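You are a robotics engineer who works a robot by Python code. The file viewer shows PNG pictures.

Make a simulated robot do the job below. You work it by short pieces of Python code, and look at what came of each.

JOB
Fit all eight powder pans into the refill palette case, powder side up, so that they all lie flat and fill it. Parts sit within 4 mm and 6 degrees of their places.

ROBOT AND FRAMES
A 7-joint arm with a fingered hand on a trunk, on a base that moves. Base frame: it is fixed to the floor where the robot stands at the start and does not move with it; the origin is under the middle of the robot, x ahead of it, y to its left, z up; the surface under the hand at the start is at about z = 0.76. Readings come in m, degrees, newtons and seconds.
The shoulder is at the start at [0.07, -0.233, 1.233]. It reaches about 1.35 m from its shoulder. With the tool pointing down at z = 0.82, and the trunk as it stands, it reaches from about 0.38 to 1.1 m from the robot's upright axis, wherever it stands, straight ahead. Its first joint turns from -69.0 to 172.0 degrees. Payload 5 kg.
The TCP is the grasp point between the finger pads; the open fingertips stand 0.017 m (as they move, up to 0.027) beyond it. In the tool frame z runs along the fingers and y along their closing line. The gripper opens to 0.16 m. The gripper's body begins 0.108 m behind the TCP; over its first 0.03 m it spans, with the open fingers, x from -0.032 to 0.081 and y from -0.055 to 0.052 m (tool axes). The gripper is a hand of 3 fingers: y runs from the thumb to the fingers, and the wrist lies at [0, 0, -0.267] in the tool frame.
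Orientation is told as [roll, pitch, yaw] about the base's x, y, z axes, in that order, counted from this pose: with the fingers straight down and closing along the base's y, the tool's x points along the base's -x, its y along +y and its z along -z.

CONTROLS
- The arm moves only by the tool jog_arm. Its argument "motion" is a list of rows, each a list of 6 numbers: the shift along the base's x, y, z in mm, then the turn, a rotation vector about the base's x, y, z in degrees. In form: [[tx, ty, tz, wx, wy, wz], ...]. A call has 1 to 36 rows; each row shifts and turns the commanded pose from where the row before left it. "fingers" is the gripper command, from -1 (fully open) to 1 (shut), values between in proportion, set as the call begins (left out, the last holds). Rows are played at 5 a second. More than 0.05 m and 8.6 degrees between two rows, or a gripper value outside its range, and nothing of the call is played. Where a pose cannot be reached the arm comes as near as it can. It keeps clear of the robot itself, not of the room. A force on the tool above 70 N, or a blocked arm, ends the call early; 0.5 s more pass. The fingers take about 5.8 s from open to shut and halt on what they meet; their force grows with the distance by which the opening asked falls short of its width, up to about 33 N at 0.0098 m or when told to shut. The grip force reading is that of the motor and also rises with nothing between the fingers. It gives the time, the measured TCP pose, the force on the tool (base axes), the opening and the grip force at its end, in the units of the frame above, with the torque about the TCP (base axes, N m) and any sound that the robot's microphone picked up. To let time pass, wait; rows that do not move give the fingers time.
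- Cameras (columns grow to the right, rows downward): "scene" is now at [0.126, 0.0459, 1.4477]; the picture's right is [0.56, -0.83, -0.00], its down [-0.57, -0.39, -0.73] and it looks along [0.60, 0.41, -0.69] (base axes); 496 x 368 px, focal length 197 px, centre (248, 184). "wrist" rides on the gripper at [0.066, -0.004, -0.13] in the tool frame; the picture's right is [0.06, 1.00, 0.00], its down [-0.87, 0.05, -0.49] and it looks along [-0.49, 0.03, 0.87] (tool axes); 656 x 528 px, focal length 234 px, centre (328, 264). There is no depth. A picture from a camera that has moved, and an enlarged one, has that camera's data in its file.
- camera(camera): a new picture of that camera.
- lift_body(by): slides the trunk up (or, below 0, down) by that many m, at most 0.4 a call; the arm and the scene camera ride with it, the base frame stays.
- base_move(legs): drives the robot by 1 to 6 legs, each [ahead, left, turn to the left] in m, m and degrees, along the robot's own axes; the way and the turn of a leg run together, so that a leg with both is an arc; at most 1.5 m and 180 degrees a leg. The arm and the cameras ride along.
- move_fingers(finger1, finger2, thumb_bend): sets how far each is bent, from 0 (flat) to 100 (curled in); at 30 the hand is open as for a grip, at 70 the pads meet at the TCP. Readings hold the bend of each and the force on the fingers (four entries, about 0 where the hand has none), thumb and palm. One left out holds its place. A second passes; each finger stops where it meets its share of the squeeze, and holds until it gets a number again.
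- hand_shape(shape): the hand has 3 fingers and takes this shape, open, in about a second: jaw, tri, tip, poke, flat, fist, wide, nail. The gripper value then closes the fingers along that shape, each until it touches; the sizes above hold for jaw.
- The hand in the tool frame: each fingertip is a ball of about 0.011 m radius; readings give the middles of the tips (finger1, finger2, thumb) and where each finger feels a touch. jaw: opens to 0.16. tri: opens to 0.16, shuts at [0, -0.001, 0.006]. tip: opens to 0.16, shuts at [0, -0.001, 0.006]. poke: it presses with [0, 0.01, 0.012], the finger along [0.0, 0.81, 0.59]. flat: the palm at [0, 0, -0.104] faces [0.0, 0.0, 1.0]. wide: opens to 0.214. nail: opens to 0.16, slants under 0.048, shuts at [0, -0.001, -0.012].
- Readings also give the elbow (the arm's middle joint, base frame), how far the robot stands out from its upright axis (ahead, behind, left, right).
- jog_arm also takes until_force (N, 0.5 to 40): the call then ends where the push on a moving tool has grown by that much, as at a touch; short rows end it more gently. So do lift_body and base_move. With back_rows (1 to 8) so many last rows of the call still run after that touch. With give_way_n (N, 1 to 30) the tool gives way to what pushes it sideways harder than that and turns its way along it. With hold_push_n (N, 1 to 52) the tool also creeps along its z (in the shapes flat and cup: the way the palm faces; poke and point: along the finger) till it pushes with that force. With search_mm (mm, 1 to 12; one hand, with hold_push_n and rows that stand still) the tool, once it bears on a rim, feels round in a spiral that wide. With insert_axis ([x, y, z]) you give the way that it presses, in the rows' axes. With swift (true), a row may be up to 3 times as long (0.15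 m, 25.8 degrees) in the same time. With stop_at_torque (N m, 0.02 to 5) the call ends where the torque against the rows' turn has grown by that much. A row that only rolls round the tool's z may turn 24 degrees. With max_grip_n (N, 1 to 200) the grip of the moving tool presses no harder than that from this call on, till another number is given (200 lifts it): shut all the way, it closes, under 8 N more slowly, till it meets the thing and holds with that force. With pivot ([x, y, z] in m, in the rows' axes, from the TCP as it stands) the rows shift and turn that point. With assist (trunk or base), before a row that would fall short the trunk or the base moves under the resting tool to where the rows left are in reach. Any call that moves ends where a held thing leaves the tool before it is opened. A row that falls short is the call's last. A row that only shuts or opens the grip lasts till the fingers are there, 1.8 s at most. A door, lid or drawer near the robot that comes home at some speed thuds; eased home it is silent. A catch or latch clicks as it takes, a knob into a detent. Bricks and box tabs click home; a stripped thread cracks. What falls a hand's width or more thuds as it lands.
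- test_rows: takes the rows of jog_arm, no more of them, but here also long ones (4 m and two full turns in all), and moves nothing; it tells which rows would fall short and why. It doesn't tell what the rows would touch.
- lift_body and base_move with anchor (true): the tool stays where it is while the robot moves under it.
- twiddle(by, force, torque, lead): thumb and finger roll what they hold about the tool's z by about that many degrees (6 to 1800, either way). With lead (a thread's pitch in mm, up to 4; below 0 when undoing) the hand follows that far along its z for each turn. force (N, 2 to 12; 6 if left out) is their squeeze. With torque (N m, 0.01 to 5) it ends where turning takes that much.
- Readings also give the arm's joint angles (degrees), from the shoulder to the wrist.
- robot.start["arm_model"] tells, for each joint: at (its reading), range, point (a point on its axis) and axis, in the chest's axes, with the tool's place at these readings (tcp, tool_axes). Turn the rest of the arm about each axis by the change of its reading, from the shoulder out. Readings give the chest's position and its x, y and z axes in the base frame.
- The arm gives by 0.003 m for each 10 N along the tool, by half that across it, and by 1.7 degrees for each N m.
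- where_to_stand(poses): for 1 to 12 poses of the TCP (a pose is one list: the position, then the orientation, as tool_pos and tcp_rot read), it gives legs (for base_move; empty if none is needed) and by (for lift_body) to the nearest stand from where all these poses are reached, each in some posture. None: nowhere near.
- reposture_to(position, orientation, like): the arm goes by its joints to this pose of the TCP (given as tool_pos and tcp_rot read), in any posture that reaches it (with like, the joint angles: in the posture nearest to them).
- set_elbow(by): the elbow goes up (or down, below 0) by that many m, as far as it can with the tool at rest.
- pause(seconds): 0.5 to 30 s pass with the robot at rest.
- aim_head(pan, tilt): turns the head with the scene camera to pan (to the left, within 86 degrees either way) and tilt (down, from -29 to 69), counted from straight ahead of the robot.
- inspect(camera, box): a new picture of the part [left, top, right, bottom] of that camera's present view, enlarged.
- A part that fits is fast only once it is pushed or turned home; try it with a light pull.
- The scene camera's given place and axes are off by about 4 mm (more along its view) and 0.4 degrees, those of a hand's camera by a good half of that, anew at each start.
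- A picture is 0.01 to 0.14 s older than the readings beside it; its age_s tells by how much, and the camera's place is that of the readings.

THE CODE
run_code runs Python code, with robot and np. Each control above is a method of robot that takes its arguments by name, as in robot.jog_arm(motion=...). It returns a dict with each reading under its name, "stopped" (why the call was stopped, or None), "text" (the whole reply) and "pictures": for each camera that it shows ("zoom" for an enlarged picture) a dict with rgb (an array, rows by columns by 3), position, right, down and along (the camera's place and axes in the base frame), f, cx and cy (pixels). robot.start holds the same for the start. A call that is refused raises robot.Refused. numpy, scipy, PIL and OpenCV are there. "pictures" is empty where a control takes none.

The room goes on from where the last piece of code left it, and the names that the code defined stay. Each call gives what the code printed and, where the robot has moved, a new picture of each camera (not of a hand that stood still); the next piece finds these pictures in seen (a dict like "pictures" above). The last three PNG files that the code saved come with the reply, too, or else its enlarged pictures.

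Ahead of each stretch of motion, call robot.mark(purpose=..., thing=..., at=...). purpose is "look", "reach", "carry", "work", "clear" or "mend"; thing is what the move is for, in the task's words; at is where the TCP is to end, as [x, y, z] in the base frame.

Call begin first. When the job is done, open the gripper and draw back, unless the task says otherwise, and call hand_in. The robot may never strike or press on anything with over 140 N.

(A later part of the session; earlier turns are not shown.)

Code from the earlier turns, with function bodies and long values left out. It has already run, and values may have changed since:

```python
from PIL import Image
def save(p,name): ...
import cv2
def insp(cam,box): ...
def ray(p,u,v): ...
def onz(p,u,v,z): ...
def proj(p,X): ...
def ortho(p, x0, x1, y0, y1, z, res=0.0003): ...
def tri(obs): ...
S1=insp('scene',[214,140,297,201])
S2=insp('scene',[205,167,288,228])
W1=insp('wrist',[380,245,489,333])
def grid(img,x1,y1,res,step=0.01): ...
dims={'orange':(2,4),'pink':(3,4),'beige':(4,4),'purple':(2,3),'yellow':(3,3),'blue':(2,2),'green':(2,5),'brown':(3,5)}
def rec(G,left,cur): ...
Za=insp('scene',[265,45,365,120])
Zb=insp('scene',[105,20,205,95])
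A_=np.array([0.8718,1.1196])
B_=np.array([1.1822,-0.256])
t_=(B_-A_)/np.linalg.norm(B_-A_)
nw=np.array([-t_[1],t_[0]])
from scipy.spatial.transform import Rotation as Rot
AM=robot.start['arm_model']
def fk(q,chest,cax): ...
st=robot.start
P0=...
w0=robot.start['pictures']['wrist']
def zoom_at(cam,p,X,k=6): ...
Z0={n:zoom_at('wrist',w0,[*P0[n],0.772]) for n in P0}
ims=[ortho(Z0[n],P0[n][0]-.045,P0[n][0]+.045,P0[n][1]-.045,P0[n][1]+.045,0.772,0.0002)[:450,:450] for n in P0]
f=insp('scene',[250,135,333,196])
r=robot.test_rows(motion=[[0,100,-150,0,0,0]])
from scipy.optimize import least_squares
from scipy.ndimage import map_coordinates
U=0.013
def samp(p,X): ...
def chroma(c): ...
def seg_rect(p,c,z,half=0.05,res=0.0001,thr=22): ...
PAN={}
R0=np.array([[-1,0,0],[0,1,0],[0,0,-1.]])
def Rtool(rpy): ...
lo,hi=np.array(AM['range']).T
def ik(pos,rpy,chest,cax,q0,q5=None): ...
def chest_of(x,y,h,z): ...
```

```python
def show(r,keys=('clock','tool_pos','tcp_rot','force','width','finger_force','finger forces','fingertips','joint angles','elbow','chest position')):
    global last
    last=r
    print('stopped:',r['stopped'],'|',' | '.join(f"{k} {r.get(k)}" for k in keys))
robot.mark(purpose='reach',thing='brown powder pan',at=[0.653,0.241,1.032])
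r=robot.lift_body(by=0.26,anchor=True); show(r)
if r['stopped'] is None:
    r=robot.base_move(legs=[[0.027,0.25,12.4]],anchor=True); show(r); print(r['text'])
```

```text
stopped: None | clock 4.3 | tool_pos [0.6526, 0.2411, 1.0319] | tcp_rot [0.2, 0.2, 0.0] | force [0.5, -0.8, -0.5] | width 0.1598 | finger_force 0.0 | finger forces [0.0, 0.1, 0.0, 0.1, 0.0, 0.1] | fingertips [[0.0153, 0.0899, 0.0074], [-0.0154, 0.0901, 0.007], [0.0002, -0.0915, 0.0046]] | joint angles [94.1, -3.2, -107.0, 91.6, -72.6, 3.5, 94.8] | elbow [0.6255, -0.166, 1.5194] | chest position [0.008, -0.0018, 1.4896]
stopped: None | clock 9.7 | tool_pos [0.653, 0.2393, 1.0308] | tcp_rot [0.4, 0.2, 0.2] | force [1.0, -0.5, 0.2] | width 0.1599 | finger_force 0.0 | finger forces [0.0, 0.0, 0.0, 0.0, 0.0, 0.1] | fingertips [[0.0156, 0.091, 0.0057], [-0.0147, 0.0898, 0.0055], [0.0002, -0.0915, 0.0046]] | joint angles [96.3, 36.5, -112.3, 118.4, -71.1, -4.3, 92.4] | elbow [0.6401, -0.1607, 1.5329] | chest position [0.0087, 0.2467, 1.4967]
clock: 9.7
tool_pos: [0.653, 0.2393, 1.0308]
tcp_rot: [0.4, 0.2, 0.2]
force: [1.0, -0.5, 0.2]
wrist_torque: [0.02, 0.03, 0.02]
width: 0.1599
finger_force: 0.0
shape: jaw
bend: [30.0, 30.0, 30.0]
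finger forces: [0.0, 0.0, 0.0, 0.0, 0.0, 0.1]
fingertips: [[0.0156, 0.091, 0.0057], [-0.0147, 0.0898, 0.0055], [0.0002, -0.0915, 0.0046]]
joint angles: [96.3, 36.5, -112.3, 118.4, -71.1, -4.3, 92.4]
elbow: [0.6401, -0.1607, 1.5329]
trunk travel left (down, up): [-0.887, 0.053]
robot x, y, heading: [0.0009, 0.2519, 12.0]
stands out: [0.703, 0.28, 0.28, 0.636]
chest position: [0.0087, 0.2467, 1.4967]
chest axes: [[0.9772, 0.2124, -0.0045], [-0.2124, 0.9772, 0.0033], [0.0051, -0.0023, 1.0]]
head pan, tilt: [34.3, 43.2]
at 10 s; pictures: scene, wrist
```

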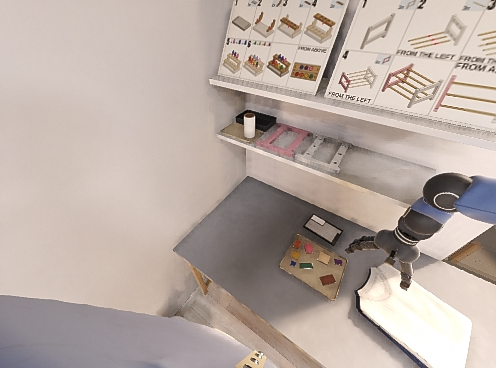

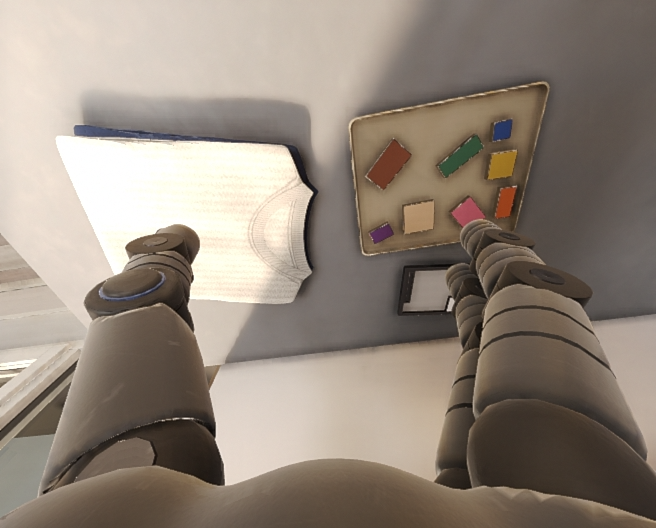

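```python
Zd=insp('scene',[195,70,305,152]); save(Zd,'a.png')
S3=insp('scene',[270,210,380,302]); save(S3,'b.png')
S3c=zoom_at('scene',seen['scene'],[0.85,0.49,0.77]); save(S3c,'c.png')
print(tri([(Zb,63,237),(seen['scene'],217,134)]))
c=np.array(last['chest position']);ca=last['chest axes'];qn=np.array(last['joint angles'])
print(fk(qn,c,ca)[0][-1])
for tgt,yaw in [((0.627,0.333,0.86),-31.7),((0.627,0.333,0.83),-31.7),((0.627,0.333,0.785),-31.7),((0.57,0.49,0.83),16),((0.89,0.47,0.83),5),((0.83,0.555,0.785),5),((0.83,0.5,0.785),-85)]:
    for q5 in (-60,-40,-20,0):
        q,e=ik(np.array(tgt),[0,0,yaw],c,ca,np.array([20,0,-20,90,q5,-100,0.]),q5)
        P,_=fk(q,c,ca)
        print(tgt,q.round(0),round(e,3),'elbow',P[3].round(2),'j5 n,z',round(nw@P[4,:2],3),P[4,2].round(3))
```

```text
(array([0.6014, 1.0572, 1.2279]), [np.float64(0.0001796416739971665), np.float64(0.0001796416739973336)])
[0.6496 0.2386 1.0352]
(0.627, 0.333, 0.86) [   5.   -8.  -10.  108.  -17. -115.  -19.] 0.113 elbow [0.18 0.14 0.95] j5 n,z 0.608 1.086
(0.627, 0.333, 0.86) [   5.   -7.  -11.  108.  -15. -115.  -20.] 0.075 elbow [0.19 0.13 0.95] j5 n,z 0.607 1.086
(0.627, 0.333, 0.86) [   5.   -6.  -13.  108.  -12. -115.  -22.] 0.029 elbow [0.19 0.12 0.95] j5 n,z 0.607 1.087
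(0.627, 0.333, 0.86) [   6.   -2.  -18.  108.   -0. -115.  -28.] 0.0 elbow [0.21 0.09 0.94] j5 n,z 0.604 1.087
(0.627, 0.333, 0.83) [   5.  -17.    3.  104.  -45. -115.   -5.] 0.014 elbow [0.16 0.21 0.97] j5 n,z 0.62 1.057
(0.627, 0.333, 0.83) [   4.  -15.   -0.  105.  -40. -114.   -7.] 0.0 elbow [0.16 0.2  0.96] j5 n,z 0.618 1.058
(0.627, 0.333, 0.83) [   4.   -8.   -9.  106.  -20. -112.  -17.] 0.0 elbow [0.18 0.13 0.95] j5 n,z 0.608 1.061
(0.627, 0.333, 0.83) [   5.   -2.  -18.  106.   -0. -112.  -28.] 0.0 elbow [0.2  0.08 0.94] j5 n,z 0.602 1.062
(0.627, 0.333, 0.785) [   5.  -19.    7.   99.  -60. -112.    6.] 0.0 elbow [0.17 0.22 0.97] j5 n,z 0.631 1.016
(0.627, 0.333, 0.785) [   4.  -12.   -2.  101.  -40. -109.   -5.] 0.0 elbow [0.17 0.17 0.95] j5 n,z 0.618 1.021
(0.627, 0.333, 0.785) [   3.   -6.  -10.  102.  -20. -107.  -16.] 0.0 elbow [0.17 0.12 0.94] j5 n,z 0.607 1.024
(0.627, 0.333, 0.785) [   4.   -1.  -18.  102.   -0. -107.  -28.] 0.0 elbow [0.19 0.07 0.94] j5 n,z 0.599 1.025
(0.57, 0.49, 0.83) [   5.  -21.  -11.   97.  -52. -115.  -32.] 0.005 elbow [0.16 0.25 0.98] j5 n,z 0.623 1.057
(0.57, 0.49, 0.83) [   5.  -17.  -16.   98.  -40. -113.  -38.] 0.0 elbow [0.17 0.22 0.97] j5 n,z 0.615 1.06
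(0.57, 0.49, 0.83) [   7.  -11.  -25.   99.  -20. -111.  -49.] 0.0 elbow [0.19 0.17 0.96] j5 n,z 0.601 1.063
(0.57, 0.49, 0.83) [   9.   -6.  -33.  100.   -0. -110.  -61.] 0.0 elbow [0.22 0.13 0.95] j5 n,z 0.59 1.064
(0.89, 0.47, 0.83) [ 41. -10.  -5.  50. -60. -95. -13.] 0.0 elbow [0.48 0.21 1.11] j5 n,z 0.939 1.088
(0.89, 0.47, 0.83) [ 38. -10.  -6.  56. -40. -97. -32.] 0.0 elbow [0.46 0.22 1.08] j5 n,z 0.912 1.086
(0.89, 0.47, 0.83) [ 36. -10. -10.  60. -20. -97. -49.] 0.0 elbow [0.44 0.21 1.07] j5 n,z 0.894 1.085
(0.89, 0.47, 0.83) [ 35. -10. -14.  61.  -0. -97. -65.] 0.0 elbow [0.44 0.21 1.07] j5 n,z 0.882 1.085
(0.83, 0.555, 0.785) [ 42. -11. -18.  45. -60. -86.  -2.] 0.0 elbow [0.48 0.24 1.11] j5 n,z 0.915 1.058
(0.83, 0.555, 0.785) [ 37. -13. -15.  52. -40. -91. -23.] 0.0 elbow [0.44 0.24 1.08] j5 n,z 0.884 1.05
(0.83, 0.555, 0.785) [ 35. -13. -17.  56. -20. -92. -41.] 0.0 elbow [0.42 0.24 1.07] j5 n,z 0.861 1.048
(0.83, 0.555, 0.785) [ 34. -14. -20.  57.  -0. -93. -59.] 0.0 elbow [0.41 0.25 1.06] j5 n,z 0.846 1.047
(0.83, 0.5, 0.785) [ 36. -10. -10.  54. -60. -93.  81.] 0.0 elbow [0.44 0.22 1.07] j5 n,z 0.893 1.047
(0.83, 0.5, 0.785) [ 33. -11. -11.  59. -40. -95.  63.] 0.0 elbow [0.42 0.22 1.05] j5 n,z 0.866 1.044
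(0.83, 0.5, 0.785) [ 31. -11. -14.  62. -20. -95.  45.] 0.0 elbow [0.4  0.21 1.04] j5 n,z 0.845 1.043
(0.83, 0.5, 0.785) [ 30. -11. -18.  63.   0. -95.  28.] 0.0 elbow [0.4  0.21 1.04] j5 n,z 0.832 1.043
at 10 s; pictures: a.png, b.png, c.png
```

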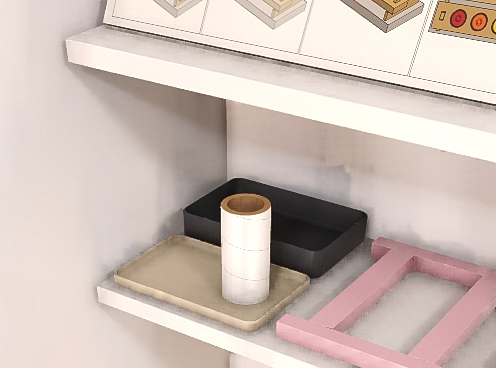

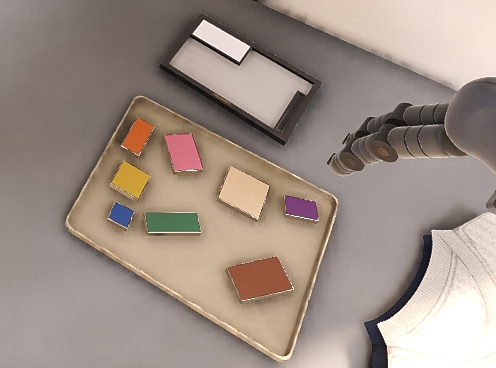

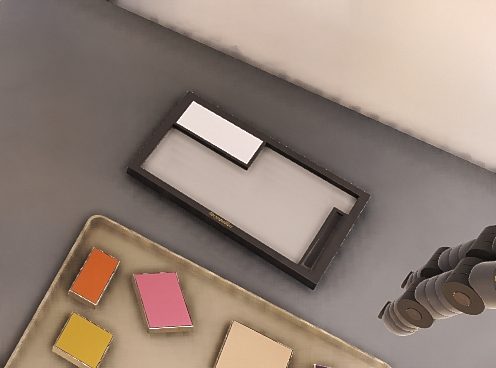

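```python
for q5 in (0,15,30):
    qt,e=ik(np.array((0.627,0.333,0.84)),[0,0,-31.7],c,ca,np.array([20,0,-20,90,q5,-100,0.]),q5)
    print(qt.round(0),e)
    for s in np.linspace(0,1,9):
        P,R=fk(qn+(qt-qn)*s,c,ca); print('  tcp',P[-1].round(2),'elbow',P[3].round(2),'n',(P[3:,:2]@nw).round(2),'z',P[3:,2].round(2),'tilt',np.degrees(np.arccos(-R[2,2]/1.0001)).round())
Image.fromarray(grid(ortho(S1,0.77,0.95,0.37,0.61,0.770,0.0002),0.95,0.61,0.0002)).save('a.png')
Image.fromarray(grid(ortho(W1,0.77,0.95,0.37,0.61,0.770,0.0002),0.95,0.61,0.0002)).save('b.png')
```

```text
[   6.   -2.  -18.  107.   -0. -113.  -28.] 6.643124949313777e-07
  tcp [0.65 0.24 1.04] elbow [ 0.65 -0.17  1.53] n [0.59 0.69 0.69 0.69 0.69] z [1.53 1.4  1.3  1.25 1.04] tilt 1.0
  tcp [0.64 0.41 1.03] elbow [ 0.66 -0.12  1.45] n [0.62 0.68 0.67 0.68 0.72] z [1.45 1.37 1.28 1.23 1.03] tilt 19.0
  tcp [0.64 0.55 1.06] elbow [ 0.65 -0.08  1.35] n [0.62 0.67 0.65 0.67 0.74] z [1.35 1.35 1.27 1.23 1.06] tilt 37.0
  tcp [0.65 0.64 1.12] elbow [ 0.62 -0.04  1.26] n [0.6  0.66 0.64 0.67 0.78] z [1.26 1.33 1.28 1.25 1.12] tilt 52.0
  tcp [0.69 0.67 1.16] elbow [ 0.57 -0.01  1.16] n [0.56 0.66 0.65 0.68 0.82] z [1.16 1.3  1.29 1.26 1.16] tilt 60.0
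  tcp [0.75 0.63 1.15] elbow [0.5  0.02 1.08] n [0.5  0.66 0.66 0.7  0.87] z [1.08 1.27 1.29 1.26 1.15] tilt 58.0
  tcp [0.77 0.54 1.08] elbow [0.41 0.05 1.02] n [0.41 0.66 0.69 0.72 0.87] z [1.02 1.22 1.26 1.22 1.08] tilt 46.0
  tcp [0.74 0.44 0.96] elbow [0.31 0.07 0.97] n [0.32 0.64 0.7  0.72 0.81] z [0.97 1.16 1.2  1.15 0.96] tilt 26.0
  tcp [0.63 0.33 0.84] elbow [0.2  0.08 0.94] n [0.22 0.6  0.68 0.68 0.68] z [0.94 1.07 1.11 1.05 0.84] tilt 1.0
[   8.    3.  -25.  107.   15. -113.  -35.] 6.735870778739625e-07
  tcp [0.65 0.24 1.04] elbow [ 0.65 -0.17  1.53] n [0.59 0.69 0.69 0.69 0.69] z [1.53 1.4  1.3  1.25 1.04] tilt 1.0
  tcp [0.65 0.41 1.03] elbow [ 0.66 -0.12  1.45] n [0.61 0.68 0.67 0.68 0.72] z [1.45 1.36 1.28 1.23 1.03] tilt 20.0
  tcp [0.65 0.55 1.06] elbow [ 0.65 -0.09  1.36] n [0.62 0.67 0.66 0.68 0.75] z [1.36 1.34 1.27 1.22 1.06] tilt 39.0
  tcp [0.67 0.63 1.11] elbow [ 0.63 -0.05  1.26] n [0.6  0.67 0.65 0.68 0.79] z [1.26 1.31 1.27 1.24 1.11] tilt 54.0
  tcp [0.71 0.65 1.15] elbow [ 0.58 -0.03  1.17] n [0.56 0.66 0.65 0.69 0.84] z [1.17 1.29 1.28 1.25 1.15] tilt 61.0
  tcp [0.76 0.61 1.13] elbow [ 0.51 -0.    1.09] n [0.5  0.65 0.67 0.71 0.88] z [1.09 1.25 1.27 1.24 1.13] tilt 59.0
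  tcp [0.78 0.52 1.06] elbow [0.43 0.02 1.03] n [0.42 0.65 0.69 0.73 0.88] z [1.03 1.21 1.25 1.21 1.06] tilt 46.0
  tcp [0.74 0.42 0.95] elbow [0.33 0.03 0.98] n [0.33 0.63 0.7  0.72 0.81] z [0.98 1.15 1.19 1.14 0.95] tilt 25.0
  tcp [0.63 0.33 0.84] elbow [0.23 0.04 0.94] n [0.23 0.6  0.69 0.68 0.68] z [0.94 1.07 1.11 1.05 0.84] tilt 1.0
[  11.    7.  -32.  106.   30. -114.  -43.] 8.164351915901874e-07
  tcp [0.65 0.24 1.04] elbow [ 0.65 -0.17  1.53] n [0.59 0.69 0.69 0.69 0.69] z [1.53 1.4  1.3  1.25 1.04] tilt 1.0
  tcp [0.65 0.41 1.03] elbow [ 0.66 -0.13  1.45] n [0.61 0.69 0.68 0.69 0.73] z [1.45 1.36 1.27 1.22 1.03] tilt 21.0
  tcp [0.66 0.54 1.06] elbow [ 0.65 -0.1   1.36] n [0.61 0.68 0.66 0.68 0.76] z [1.36 1.33 1.26 1.22 1.06] tilt 40.0
  tcp [0.69 0.62 1.11] elbow [ 0.63 -0.07  1.27] n [0.6  0.67 0.66 0.69 0.81] z [1.27 1.3  1.26 1.23 1.11] tilt 55.0
  tcp [0.73 0.63 1.14] elbow [ 0.58 -0.05  1.19] n [0.56 0.66 0.66 0.7  0.85] z [1.19 1.27 1.26 1.24 1.14] tilt 62.0
  tcp [0.78 0.59 1.12] elbow [ 0.52 -0.03  1.11] n [0.51 0.65 0.67 0.72 0.89] z [1.11 1.24 1.26 1.23 1.12] tilt 59.0
  tcp [0.79 0.5  1.05] elbow [ 0.45 -0.01  1.04] n [0.44 0.64 0.69 0.73 0.88] z [1.04 1.19 1.23 1.2  1.05] tilt 46.0
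  tcp [0.74 0.41 0.94] elbow [0.36 0.   0.99] n [0.35 0.63 0.7  0.72 0.81] z [0.99 1.14 1.18 1.13 0.94] tilt 25.0
  tcp [0.63 0.33 0.84] elbow [0.26 0.01 0.95] n [0.26 0.6  0.69 0.68 0.68] z [0.95 1.07 1.11 1.05 0.84] tilt 1.0
at 10 s; pictures: a.png, b.png
```

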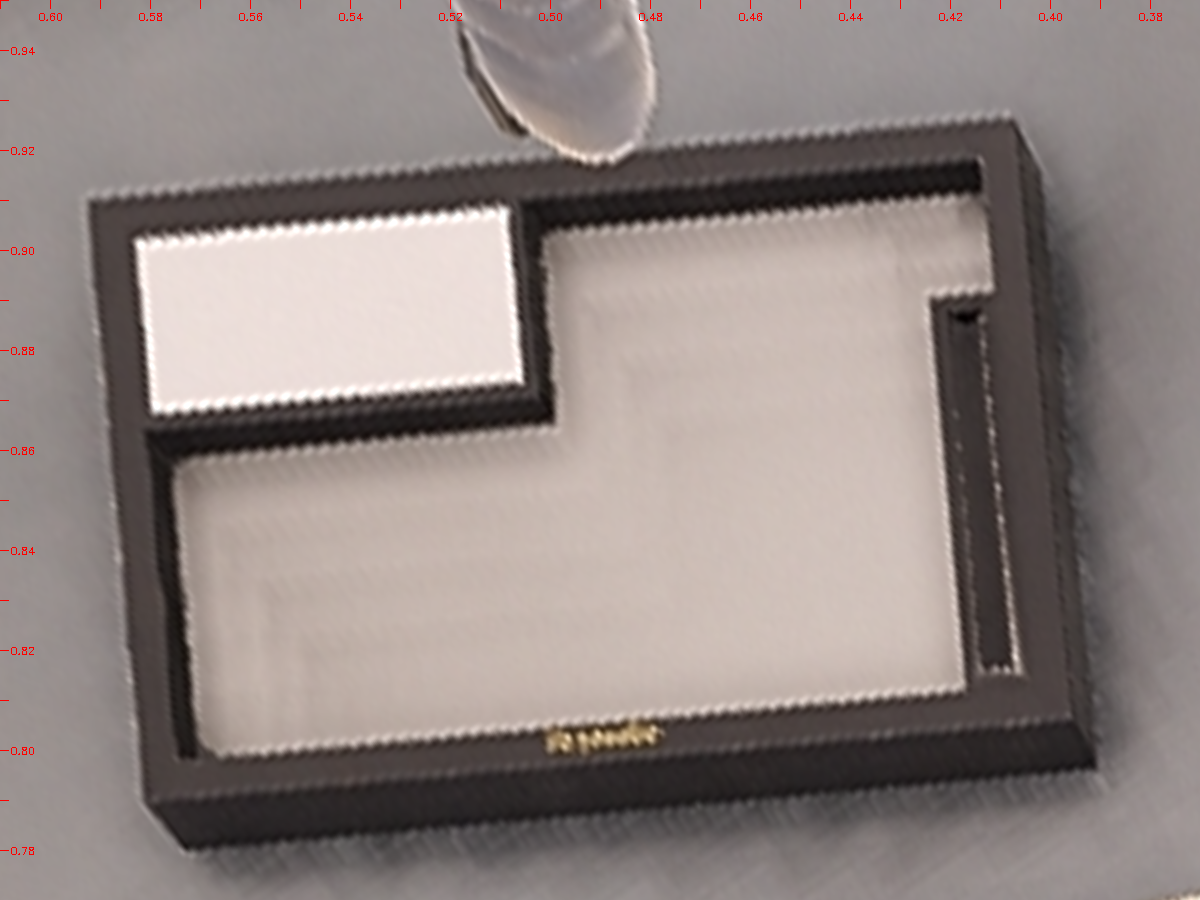

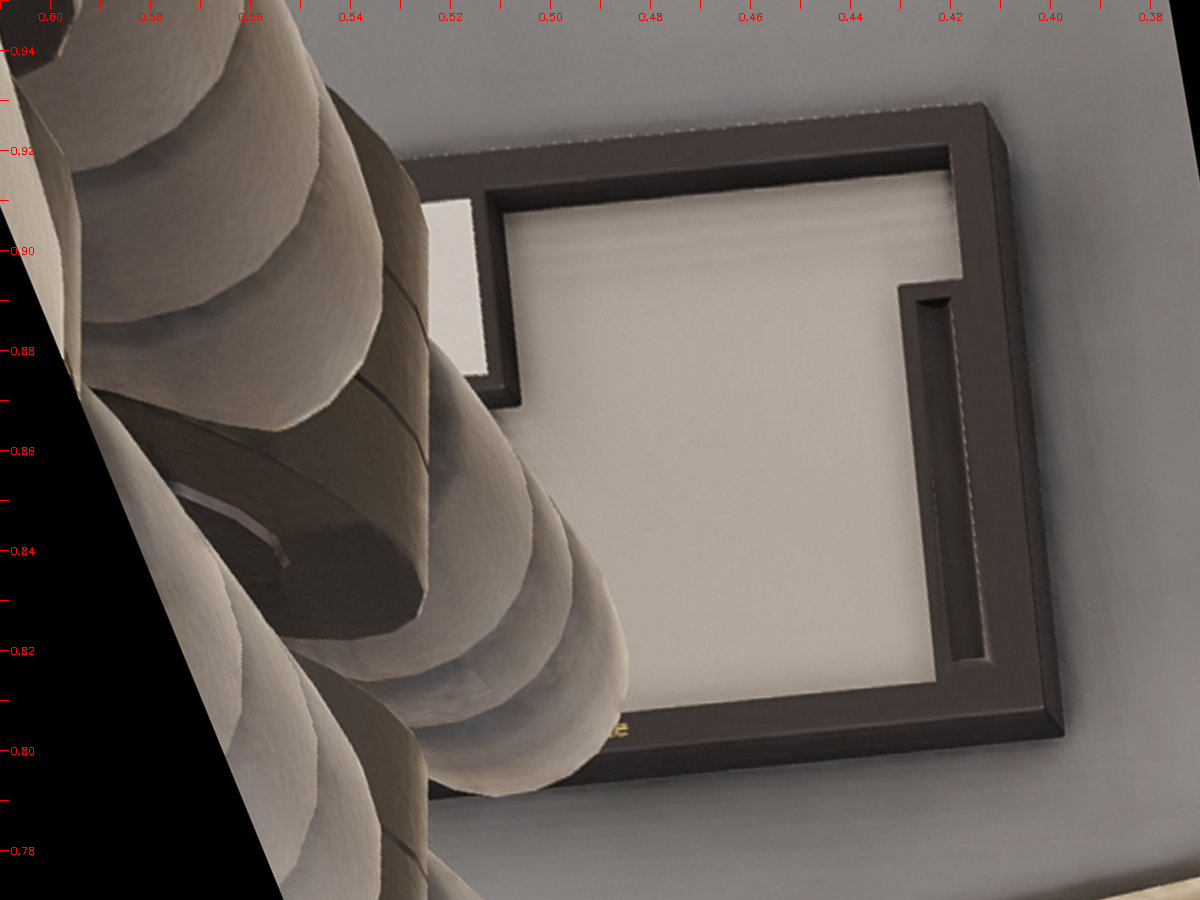

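```python
def gval(w): return float(np.clip(1-w/0.08,-1,1))
def rows_to(p0,r0,p1,r1,step=0.03,rstep=7,n=None,ease=True):
    d=np.array(p1,float)-p0
    w=Rot.from_matrix(Rtool(r1)@Rtool(r0).T).as_rotvec(degrees=True)
    if n is None: n=int(max(1,np.ceil(max(np.linalg.norm(d)/step,np.linalg.norm(w)/rstep)*(1.3 if ease else 1))))
    s=np.linspace(0,1,n+1)
    if ease: s=0.5*s+0.5*(3*s**2-2*s**3)
    return [[*(d*1000*k),*(w*k)] for k in np.diff(s)]
def jog(rows,**kw):
    r=robot.jog_arm(motion=[[float(x) for x in a] for a in rows],**kw); show(r); return r
def go(p,rpy,step=0.03,n=None,still=0,**kw):
    return jog(rows_to(last['tool_pos'],last['tcp_rot'],p,rpy,step=step,n=n)+[[0]*6]*still,**kw)
robot.mark(purpose='reach',thing='brown powder pan',at=[0.635,0.335,0.85])
r=go([0.64,0.31,0.93],[0,0,0],n=14,fingers=gval(0.050))
```

```text
stopped: None | clock 13.6 | tool_pos [0.6384, 0.31, 0.9312] | tcp_rot [-0.2, 0.0, 0.1] | force [0.1, 0.4, 0.3] | width 0.0513 | finger_force 0.0 | finger forces [0.0, 0.0, 0.0, 0.0, 0.0, 0.1] | fingertips [[0.0153, 0.0349, 0.006], [-0.0151, 0.0349, 0.0056], [-0.0001, -0.037, 0.005]] | joint angles [87.8, 27.3, -113.7, 110.8, -67.7, -10.7, 94.0] | elbow [0.6673, -0.0735, 1.4605] | chest position [0.009, 0.2472, 1.4968]
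at 14 s; pictures: scene, wrist
```

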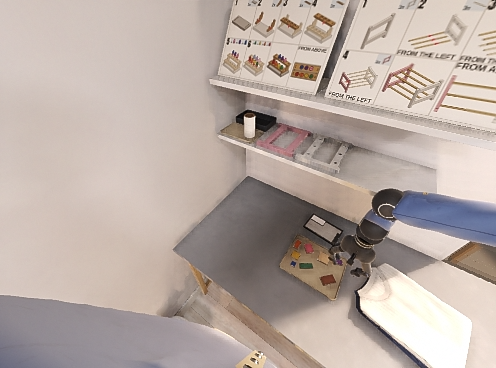

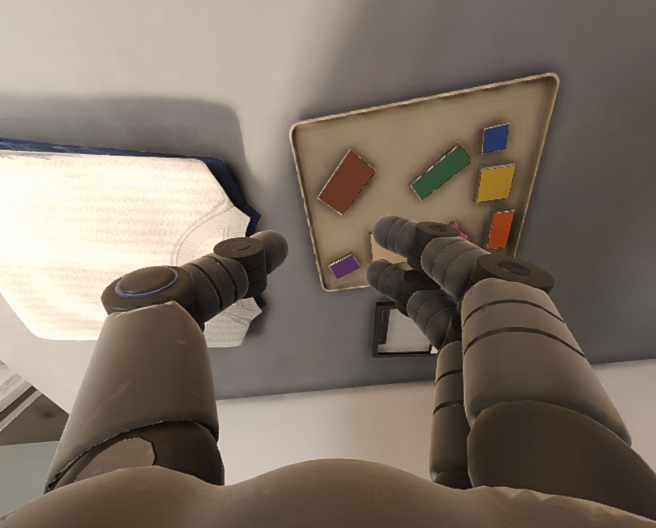

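```python
OBS=[]  # (name, picture, reading)
for n in P0:
    if n!='pink': OBS.append((n,Z0[n],robot.start))
def look(names,k=6,z=0.772):
    w=robot.camera(camera='wrist')['pictures']['wrist']
    for n in names:
        X=np.array([*P0[n],z]); 
        L=np.hypot(*dims[n])*U/2+0.004
        uv=proj(w,X+np.array([[L*np.cos(a),L*np.sin(a),0] for a in np.arange(0,6.3,0.4)]))
        kk=min(k,656/np.ptp(uv[:,0])/1.1,528/np.ptp(uv[:,1])/1.1)
        p=zoom_at('wrist',w,X,kk); OBS.append((n,p,last))
        print(n,seg_rect(p,P0[n],z,thr=14 if n=='beige' else 22).round(2))
look(['brown','green','blue','yellow','orange','purple'])
c=np.array(last['chest position']);ca=last['chest axes'];qn=np.array(last['joint angles'])
qt,e=ik(np.array((0.64,0.335,0.848)),[0,-4,-20],c,ca,np.array([20,0,-20,90,15,-100,0.]),15); print(qt,e)
try:
    r=robot.reposture_to(position=[0.64,0.335,0.848],orientation=[0,-4,-20],like=[float(x) for x in qt]); show(r); print(r['text'][:400])
except robot.Refused as ex: print('refused',ex)
```

```text
brown [626.41 331.8  -31.51  63.03  36.52]
green [607.06 439.91 -43.32  63.05  23.29]
blue [568.43 489.01 -73.7   23.06  23.05]
yellow [614.63 508.82 -77.81  36.34  36.34]
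orange [671.3  539.44  12.28  49.53  23.06]
purple [739.3  341.21 -55.77  36.24  23.03]
[   9.124     5.3308  -28.3817  107.0709   14.9974 -111.3386  -43.9924] 8.756189693846763e-07
stopped: None | clock 20.2 | tool_pos [0.6386, 0.3351, 0.8484] | tcp_rot [0.0, -4.1, -20.0] | force [-0.7, -0.1, 0.2] | width 0.0513 | finger_force 0.1 | finger forces [0.0, 0.0, 0.1, 0.1, 0.1, 0.0] | fingertips [[0.0153, 0.0349, 0.006], [-0.0151, 0.0349, 0.0056], [-0.0001, -0.037, 0.005]] | joint angles [9.0, 5.3, -28.1, 107.5, 14.2, -111.5, -43.4] | elbow [0.2446, 0.0301, 0.9469] | chest position [0.0043, 0.2482, 1.4958]
clock: 20.2
tool_pos: [0.6386, 0.3351, 0.8484]
tcp_rot: [0.0, -4.1, -20.0]
force: [-0.7, -0.1, 0.2]
wrist_torque: [-0.01, 0.05, 0.0]
width: 0.0513
finger_force: 0.1
shape: jaw
bend: [58.0, 58.0, 57.0]
finger forces: [0.0, 0.0, 0.1, 0.1, 0.1, 0.0]
fingertips: [[0.0153, 0.0349, 0.006], [-0.0151, 0.0349, 0.0056], [-0.0001, -0.037, 0.005]]
joint angles: [9.0, 5.3, -28.1, 107.5, 14.2, -111.5, -43.4]
el
at 20 s; pictures: scene, wrist, 038_zoom.png, 039_zoom.png, 040_zoom.png
```

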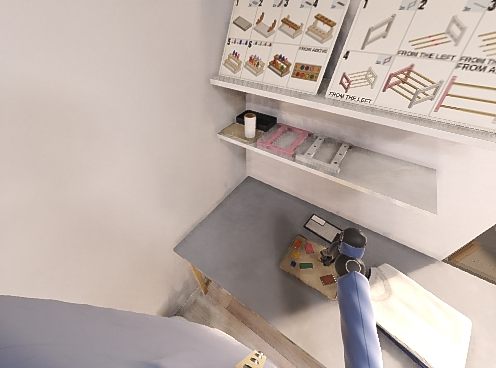

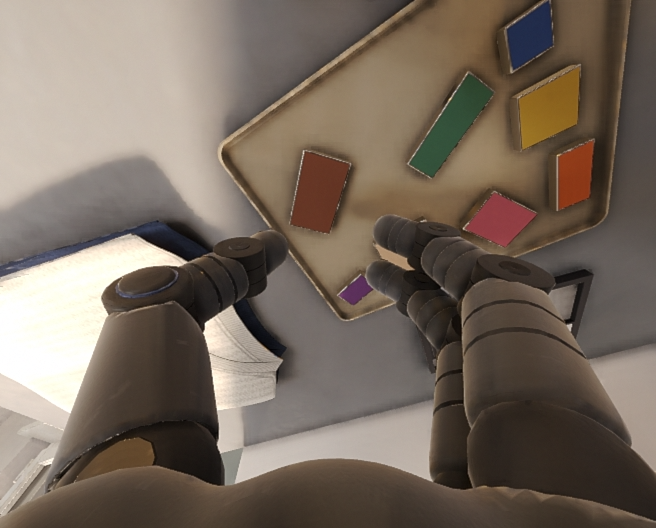

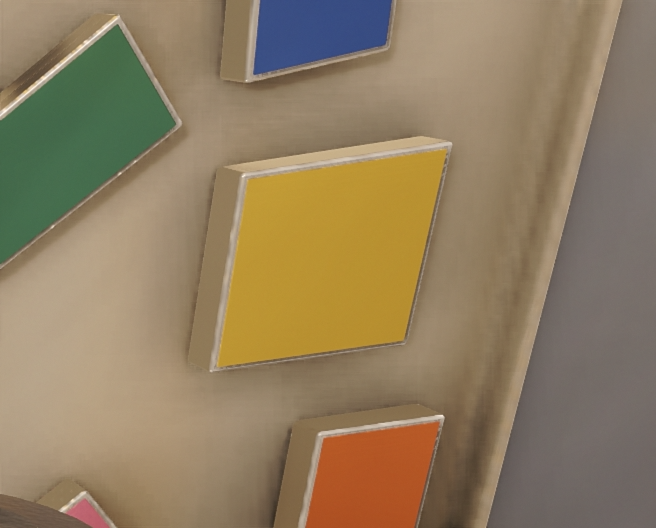

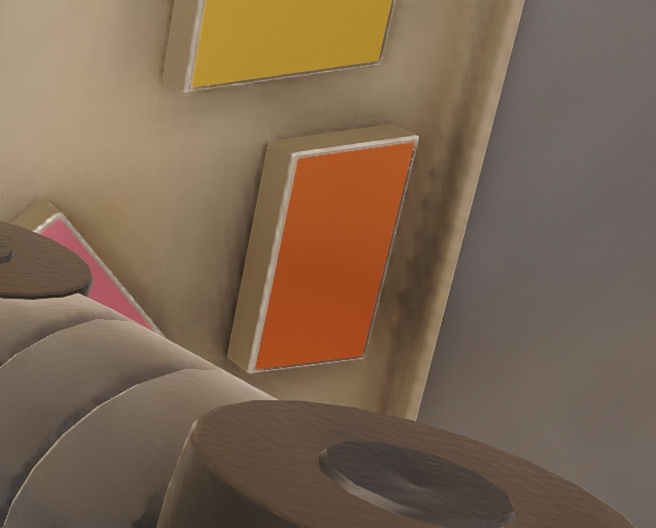

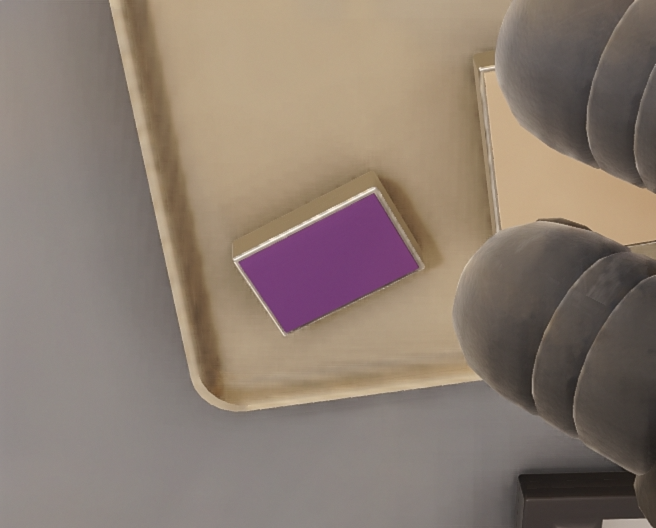

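```python
look(['brown','green','blue','yellow','orange','pink'])
def toolcam(p,rd):
    R=Rtool(rd['tcp_rot']);q=dict(p)
    q['position']=R.T@(p['position']-np.array(rd['tool_pos']))
    for k in('right','down','along'): q[k]=R.T@p[k]
    return q
for i in (0,8,14):
    q=toolcam(OBS[i][1],OBS[i][2]); print(q['position'],q['right'],q['down'],q['along'])
w=robot.camera(camera='wrist')['pictures']['wrist']
T1=insp('wrist',[230,170,430,330]); tq=toolcam(T1,last)
im=cv2.resize(np.asarray(T1['rgb']).astype('uint8'),None,fx=2,fy=2,interpolation=cv2.INTER_CUBIC)
def ball_outline(q,cn,r=0.011):
    d=np.array(cn)-q['position'];L=np.linalg.norm(d);d/=L
    a=np.cross(d,[1,0,0]);a/=np.linalg.norm(a);b=np.cross(d,a)
    t=np.linspace(0,2*np.pi,60)[:,None]
    return proj(q,q['position']+d*np.sqrt(L*L-r*r)+r*(a*np.cos(t)+b*np.sin(t)))
for cn in last['fingertips']:
    for uv in ball_outline(tq,cn): cv2.circle(im,(int(uv[0]*2),int(uv[1]*2)),1,(255,0,0),-1)
Image.fromarray(im).save('a.png')
save(OBS[-3][1],'b.png'); save(OBS[-6][1],'c.png')
```

```text
brown [626.21 330.72 -31.67  63.34  36.67]
green [607.04 439.22 -43.48  63.12  23.25]
blue [568.39 488.6   16.05  23.13  23.13]
yellow [614.72 508.11  11.98  36.36  36.35]
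orange [671.27 538.22  11.93  49.35  23.01]
pink [695.54 483.61  50.43  49.4   36.44]
[ 0.0656 -0.0029 -0.1294] [0.0608 0.9981 0.0013] [-0.8676  0.0536 -0.4943] [-0.4935  0.029   0.8692]
[ 0.0653 -0.0021 -0.1293] [0.062  0.9981 0.0009] [-0.8687  0.0544 -0.4924] [-0.4914  0.0297  0.8704]
[ 0.0639 -0.0026 -0.129 ] [0.0616 0.9981 0.0003] [-0.8704  0.0537 -0.4894] [-0.4886  0.0298  0.8721]
at 20 s; pictures: a.png, b.png, c.png
```

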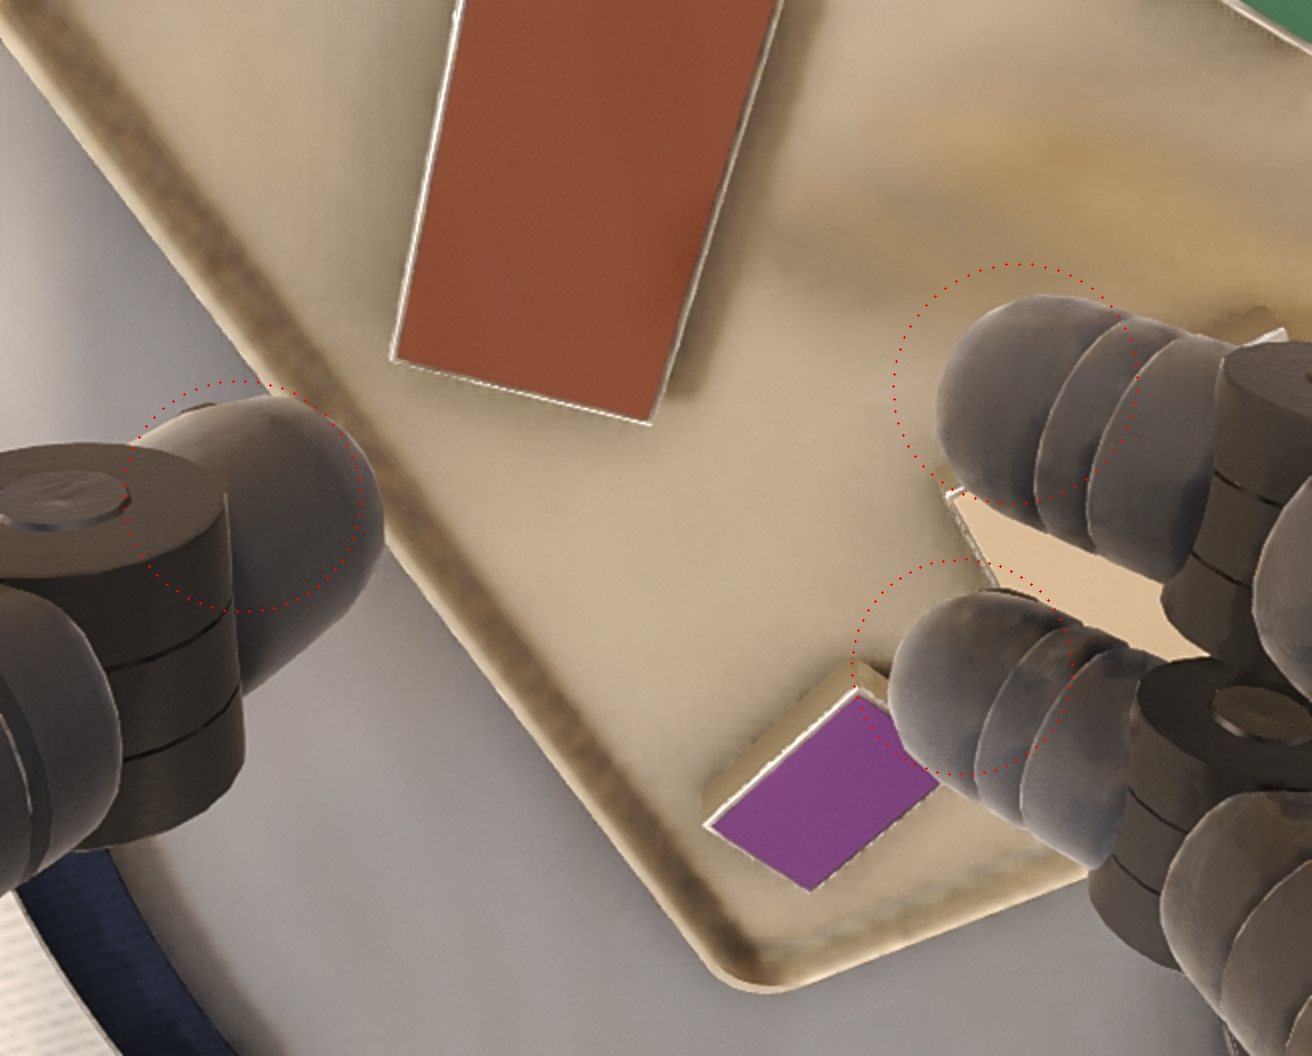

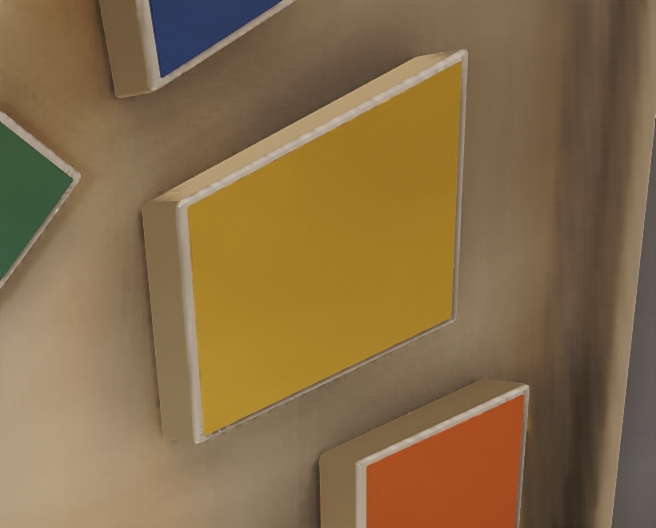

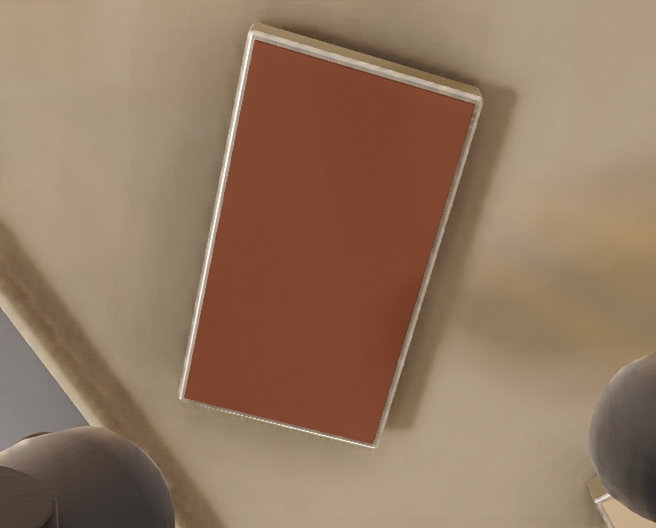

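```python
def camR(p):
    M=np.stack([p['right'],p['down'],p['along']],1); u,_,vt=np.linalg.svd(M); return u@vt
def norm_xy(p,uv): return np.stack([(uv[...,0]-p['cx'])/p['f'],(uv[...,1]-p['cy'])/p['f'],np.ones(uv.shape[:-1])],-1)
def e2(a): a=np.radians(a); return np.array([np.cos(a),np.sin(a)])
def powder_edges(p,v,z,n=14):
    # v: x,y,angle,L,W (mm); returns rays (camera frame) and side ids
    out=[];ids=[]
    for k in range(4):
        nr=e2(v[2]+90*k);tg=e2(v[2]+90*k+90);h=v[3+k%2]/2;l=v[4-k%2]/2
        s=np.linspace(-l+1.5,l-1.5,n)[:,None,None];d=np.linspace(-1.5,1.0,101)
        XY=(v[:2]+tg*s+nr*(h+d[None,:,None]))/1000
        X=np.concatenate([XY,np.full(XY.shape[:2]+(1,),z)],-1)
        C=samp(p,X)
        for i in range(n):
            if np.isnan(C[i]).any(): continue
            ch_=chroma(C[i]);ref=ch_[:20].mean(0); 
            if np.linalg.norm(ref-np.nanmedian(chroma(C[:,:20]).reshape(-1,3),0))>0.025: continue
            dd=np.linalg.norm(C[i]-C[i,:20].mean(0),axis=1)/np.linalg.norm(C[i,:20].mean(0))
            j=np.argmax(dd>0.13)
            if j<20: continue
            t=(0.13-dd[j-1])/(dd[j]-dd[j-1])
            out.append(norm_xy(p,proj(p,X[i,j-1]*(1-t)+X[i,j]*t)));ids.append(k)
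    return np.array(out),np.array(ids)
ED=[]
for n,p,rd in OBS:
    v=seg_rect(p,P0[n],0.772,thr=14 if n=='beige' else 22); ED.append(powder_edges(p,v,0.772))
from scipy.ndimage import gaussian_filter1d
def ball_pts(p,cu,cv,r,a0,a1):
    im=np.asarray(p['rgb']).astype(float);o=[]
    for a in np.linspace(a0,a1,16):
        rr=np.linspace(r*0.85,r*1.15,60);uv=np.array([cu,cv])+rr[:,None]*e2(a)
        C=np.stack([map_coordinates(im[...,k],[uv[:,1]-.5,uv[:,0]-.5],order=1) for k in range(3)],-1)
        g=np.linalg.norm(gaussian_filter1d(C,2,axis=0,order=1),axis=1); o.append(uv[np.argmax(g)])
    return norm_xy(p,np.array(o))
BALL=[(ball_pts(T1,525,205,56,130,260),last['fingertips'][0]),(ball_pts(T1,495,344,50,130,245),last['fingertips'][1]),(ball_pts(T1,137,255,55,-90,30),last['fingertips'][2])]
views=[]
for n,p,rd in OBS:
    if not any(rd is v[1] for v in views): views.append((p,rd))
names=list(P0)
def rv(v): return Rot.from_rotvec(v,degrees=True).as_matrix()
def BA():
    tcs=[toolcam(*v) for v in views]
    tp=np.mean([t['position'] for t in tcs]+[np.array([0.066,-0.004,-0.13])],0); tR=Rot.from_matrix([camR(t) for t in tcs]).mean().as_matrix()
    def res(x):
        dt,dR=x[:3]/1000,rv(x[3:6]);z=x[6]/1000;Uu,ins,rb=x[7:10]
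        pp=x[10:34].reshape(8,3);vn=x[34:].reshape(-1,6);o=[x[:3]/2.5,x[3:6]/0.25,(vn/[.3,.3,.3,.05,.05,.05]).ravel()]
        for (n,p,rd),(ry,ids) in zip(OBS,ED):
            k=[rd is v[1] for v in views].index(True)
            R=camR(p);t=p['position']+R@dt+vn[k,:3]/1000;R=rv(vn[k,3:])@R@dR
            d=ry@R.T;X=(t+d*((z-t[2])/d[:,2:]))[:,:2]*1000
            a=pp[names.index(n)];nr=e2(a[2]+90*ids).T
            o.append((((X-a[:2])*nr).sum(1)-(np.array(dims[n][::-1])[ids%2]*Uu-ins)/2)/0.2)
        for ry,cn in BALL:
            d=ry@(tR@dR).T;d/=np.linalg.norm(d,axis=1)[:,None]
            o.append((np.linalg.norm(np.cross(np.array(cn)-tp-tR@dt,d),axis=1)*1000-rb)/1.5)
        return np.concatenate(o)
    x0=np.concatenate([np.zeros(6),[772,13.25,3.4,10.3],np.array([PAN[n][:3] for n in names]).ravel(),np.zeros(6*len(views))])
    s=least_squares(res,x0,loss='soft_l1');x=s.x
    sd=np.sqrt(np.diag(np.linalg.inv(s.jac.T@s.jac)))
    print(x[:10].round(2),sd[:10].round(2),np.median(np.abs(s.fun)));print(x[34:].reshape(-1,6).round(2))
    for n,a in zip(names,x[10:34].reshape(8,3)): print(n,a.round(2))
    return x,tp,tR
xb,tp,tR=BA()
def fix(p):
    q=dict(p);R=camR(p);q['position']=p['position']+R@xb[:3]/1000;R=R@rv(xb[3:6])
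    q['right'],q['down'],q['along']=R.T;return q
p=fix(OBS[-3][1]); zt=xb[6]/1000
a=onz(p,180,205,zt); o,d=ray(p,143,205); s_=((a-o)[:2]@d[:2])/(d[:2]@d[:2]); print('pan height',zt-(o+s_*d)[2])
p=fix(OBS[-6][1]); cs=[onz(p,*uv,zt) for uv in [(249,30),(483,97),(376,448),(179,400)]]; print([np.linalg.norm(cs[i]-cs[i-1]) for i in range(4)])
```

```text
[ -0.34 -16.45 190.48  -0.05  -0.01  -0.   885.75   0.04   0.03  44.86] [ 0.36  1.41 14.51  0.26  0.25  0.25 13.22  0.03  0.04  2.87] 0.02502229935820298
[[ -10.56   69.73 -100.82    0.      0.      0.  ]
 [   3.81   -0.      0.     -0.     -0.     -0.  ]
 [   0.    -18.35   81.91   -0.     -0.     -0.  ]]
orange [656.54 312.82  12.05]
pink [656.61 312.66  50.74]
beige [656.64 312.42 -75.51]
purple [656.74 312.25 -55.81]
yellow [656.38 312.74 -42.68]
blue [656.24 312.68 -20.69]
green [656.35 312.54 -43.51]
brown [656.41 312.22 -31.61]
pan height -0.003688354151268336
[np.float64(0.026450126470487775), np.float64(0.015709415990285063), np.float64(0.02651494512360629), np.float64(0.015571106442090765)]
at 20 s; pictures: none, as the robot has not moved
```

```python
def rob(r): return np.sign(r)*np.sqrt(np.log1p(r*r))
def BA():
    tcs=[toolcam(*v) for v in views]
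    tp=np.mean([t['position'] for t in tcs]+[np.array([0.066,-0.004,-0.13])],0); tR=Rot.from_matrix([camR(t) for t in tcs]).mean().as_matrix()
    def res(x):
        dt,dR=x[:3]/1000,rv(x[3:6]);z=x[6]/1000;Uu,ins,rb=x[7:10]
        pp=x[10:34].reshape(8,3);vn=x[34:].reshape(-1,6);o=[x[:3]/2.5,x[3:6]/0.25,(vn/[.4,.4,.4,.1,.1,.1]).ravel()]
        for (n,p,rd),(ry,ids) in zip(OBS,ED):
            k=[rd is v[1] for v in views].index(True)
            R=camR(p);t=p['position']+R@dt+vn[k,:3]/1000;R=rv(vn[k,3:])@R@dR
            d=ry@R.T;X=(t+d*((z-t[2])/d[:,2:]))[:,:2]*1000
            a=pp[names.index(n)];nr=e2(a[2]+90*ids).T
            o.append(rob((((X-a[:2])*nr).sum(1)-(np.array(dims[n][::-1])[ids%2]*Uu-ins)/2)/0.2*(p['position'][2]-0.772)/(t[2]-z)))
        for ry,cn in BALL:
            d=ry@(tR@dR).T;d/=np.linalg.norm(d,axis=1)[:,None]
            o.append(0.3*rob((np.linalg.norm(np.cross(np.array(cn)-tp-tR@dt,d),axis=1)*1000-rb)/0.3))
        return np.concatenate(o)
    x0=np.concatenate([np.zeros(6),[772,13.25,3.4,10.3],np.array([PAN[n][:3] for n in names]).ravel(),np.zeros(6*len(views))])
    s=least_squares(res,x0);x=s.x
    sd=np.sqrt(np.diag(np.linalg.inv(s.jac.T@s.jac)))
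    print(x[:10].round(2),sd[:10].round(2),np.median(np.abs(s.fun)));print(x[34:].reshape(-1,6).round(2))
    for n,a in zip(names,x[10:34].reshape(8,3)): print(n,a.round(2))
    print('cam in tool',tp+tR@x[:3]/1000)
    return x,tp,tR
xb,tp,tR=BA()
p=fix(OBS[-3][1]); zt=xb[6]/1000
a=onz(p,180,205,zt); o,d=ray(p,143,205); s_=((a-o)[:2]@d[:2])/(d[:2]@d[:2]); print('pan height',zt-(o+s_*d)[2])
p=fix(OBS[-6][1]); cs=[onz(p,*uv,zt) for uv in [(249,30),(483,97),(376,448),(179,400)]]; print([np.linalg.norm(cs[i]-cs[i-1]) for i in range(4)])
```

```text
[ -3.18  -1.8    2.22  -0.02   0.18  -0.03 772.45  13.14   3.43  10.39] [0.39 0.48 1.77 0.07 0.12 0.17 1.63 0.04 0.04 0.33] 0.18950425563937667
[[-0.23 -0.13  0.07 -0.11  0.09  0.04]
 [-0.04  0.28 -0.11 -0.05  0.03 -0.07]
 [ 0.27 -0.15  0.05  0.15 -0.19  0.06]]
orange [669.67 534.62  12.33]
pink [693.8  480.49  50.58]
beige [703.95 397.57 -75.39]
purple [736.92 338.48 -55.75]
yellow [613.65 504.31 -77.74]
blue [567.95 484.69  16.29]
green [606.17 436.07 -43.27]
brown [625.37 329.12 -31.49]
cam in tool [ 0.0655 -0.0061 -0.1266]
pan height 0.00892107449840751
[np.float64(0.06407598646918994), np.float64(0.038089607204643675), np.float64(0.06426166467981412), np.float64(0.0377394731629219)]
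at 20 s; pictures: none, as the robot has not moved
```

```python
Rc=tR@rv(xb[3:6]); tc=tp+tR@xb[:3]/1000
def intool(p):
    q=dict(p);q['position']=tc;q['right'],q['down'],q['along']=Rc.T;return q
def ball_edges(p,cn,a0,a1,r=0.0105):
    q=intool(p);im=np.asarray(p['rgb']).astype(float);c2=proj(q,cn);o=[]
    for uv1 in ball_outline(q,cn,r):
        a=np.degrees(np.arctan2(*(uv1-c2)[::-1]))
        if (a-a0)%360>(a1-a0): continue
        uv=c2+np.linspace(0.8,1.2,60)[:,None]*(uv1-c2)
        C=np.stack([map_coordinates(im[...,k],[uv[:,1]-.5,uv[:,0]-.5],order=3,mode='nearest') for k in range(3)],-1)
        g=np.linalg.norm(gaussian_filter1d(C,2,axis=0,order=1),axis=1); o.append(uv[np.argmax(g)])
    return np.array(o)
BB=[(Z0['pink'],[.015,.091,.006],170,290,0),(W1,[-.015,.091,.006],160,270,0),(w0,[0,-.092,.005],-90,20,0),(T1,[.015,.036,.006],130,260,1),(T1,[-.015,.036,.006],130,245,1),(T1,[0,-.037,.005],-90,30,1)]
BE=[ball_edges(*b[:4]) for b in BB]
def res(x):
    o=[]
    for b,uv in zip(BB,BE):
        cn=np.array(b[1])*1000; cn[1]+=np.sign(cn[1])*x[5]*b[4]
        d=norm_xy(b[0],uv)@Rc.T;d/=np.linalg.norm(d,axis=1)[:,None]
        o.append(np.linalg.norm(np.cross(cn-x[:3],d),axis=1)-(x[3] if cn[1]>0 else x[4]))
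    return np.concatenate(o)
s=least_squares(res,[*(tc*1000),10.5,11,0],loss='cauchy',f_scale=0.2); print(s.x,np.median(np.abs(s.fun)))
tc=s.x[:3]/1000
ims=[]
for b,uv in zip(BB,BE):
    q=intool(b[0]);cn=np.array(b[1]);cn[1]+=np.sign(cn[1])*s.x[5]*b[4]/1000;c2=proj(q,cn);k=1400/b[0]['f']
    M=np.array([[k,0,200-k*(c2[0]-.5)],[0,k,200-k*(c2[1]-.5)]]);im=cv2.warpAffine(np.asarray(b[0]['rgb']).astype('uint8'),M,(400,400),flags=cv2.INTER_CUBIC)
    for u in ball_outline(q,cn,(s.x[3] if cn[1]>0 else s.x[4])/1000): cv2.circle(im,tuple(int(a) for a in 200+k*(u-c2)),1,(255,0,0),-1)
    for u in uv: cv2.circle(im,tuple(int(a) for a in 200+k*(u-c2)),1,(0,255,0),-1)
    ims.append(im)
Image.fromarray(np.vstack([np.hstack(ims[:3]),np.hstack(ims[3:])])).save('a.png')
```

```text
[  64.6834   -5.1102 -124.5814   10.8735   11.7674    0.1509] 0.16959052936908936
at 20 s; pictures: a.png
```

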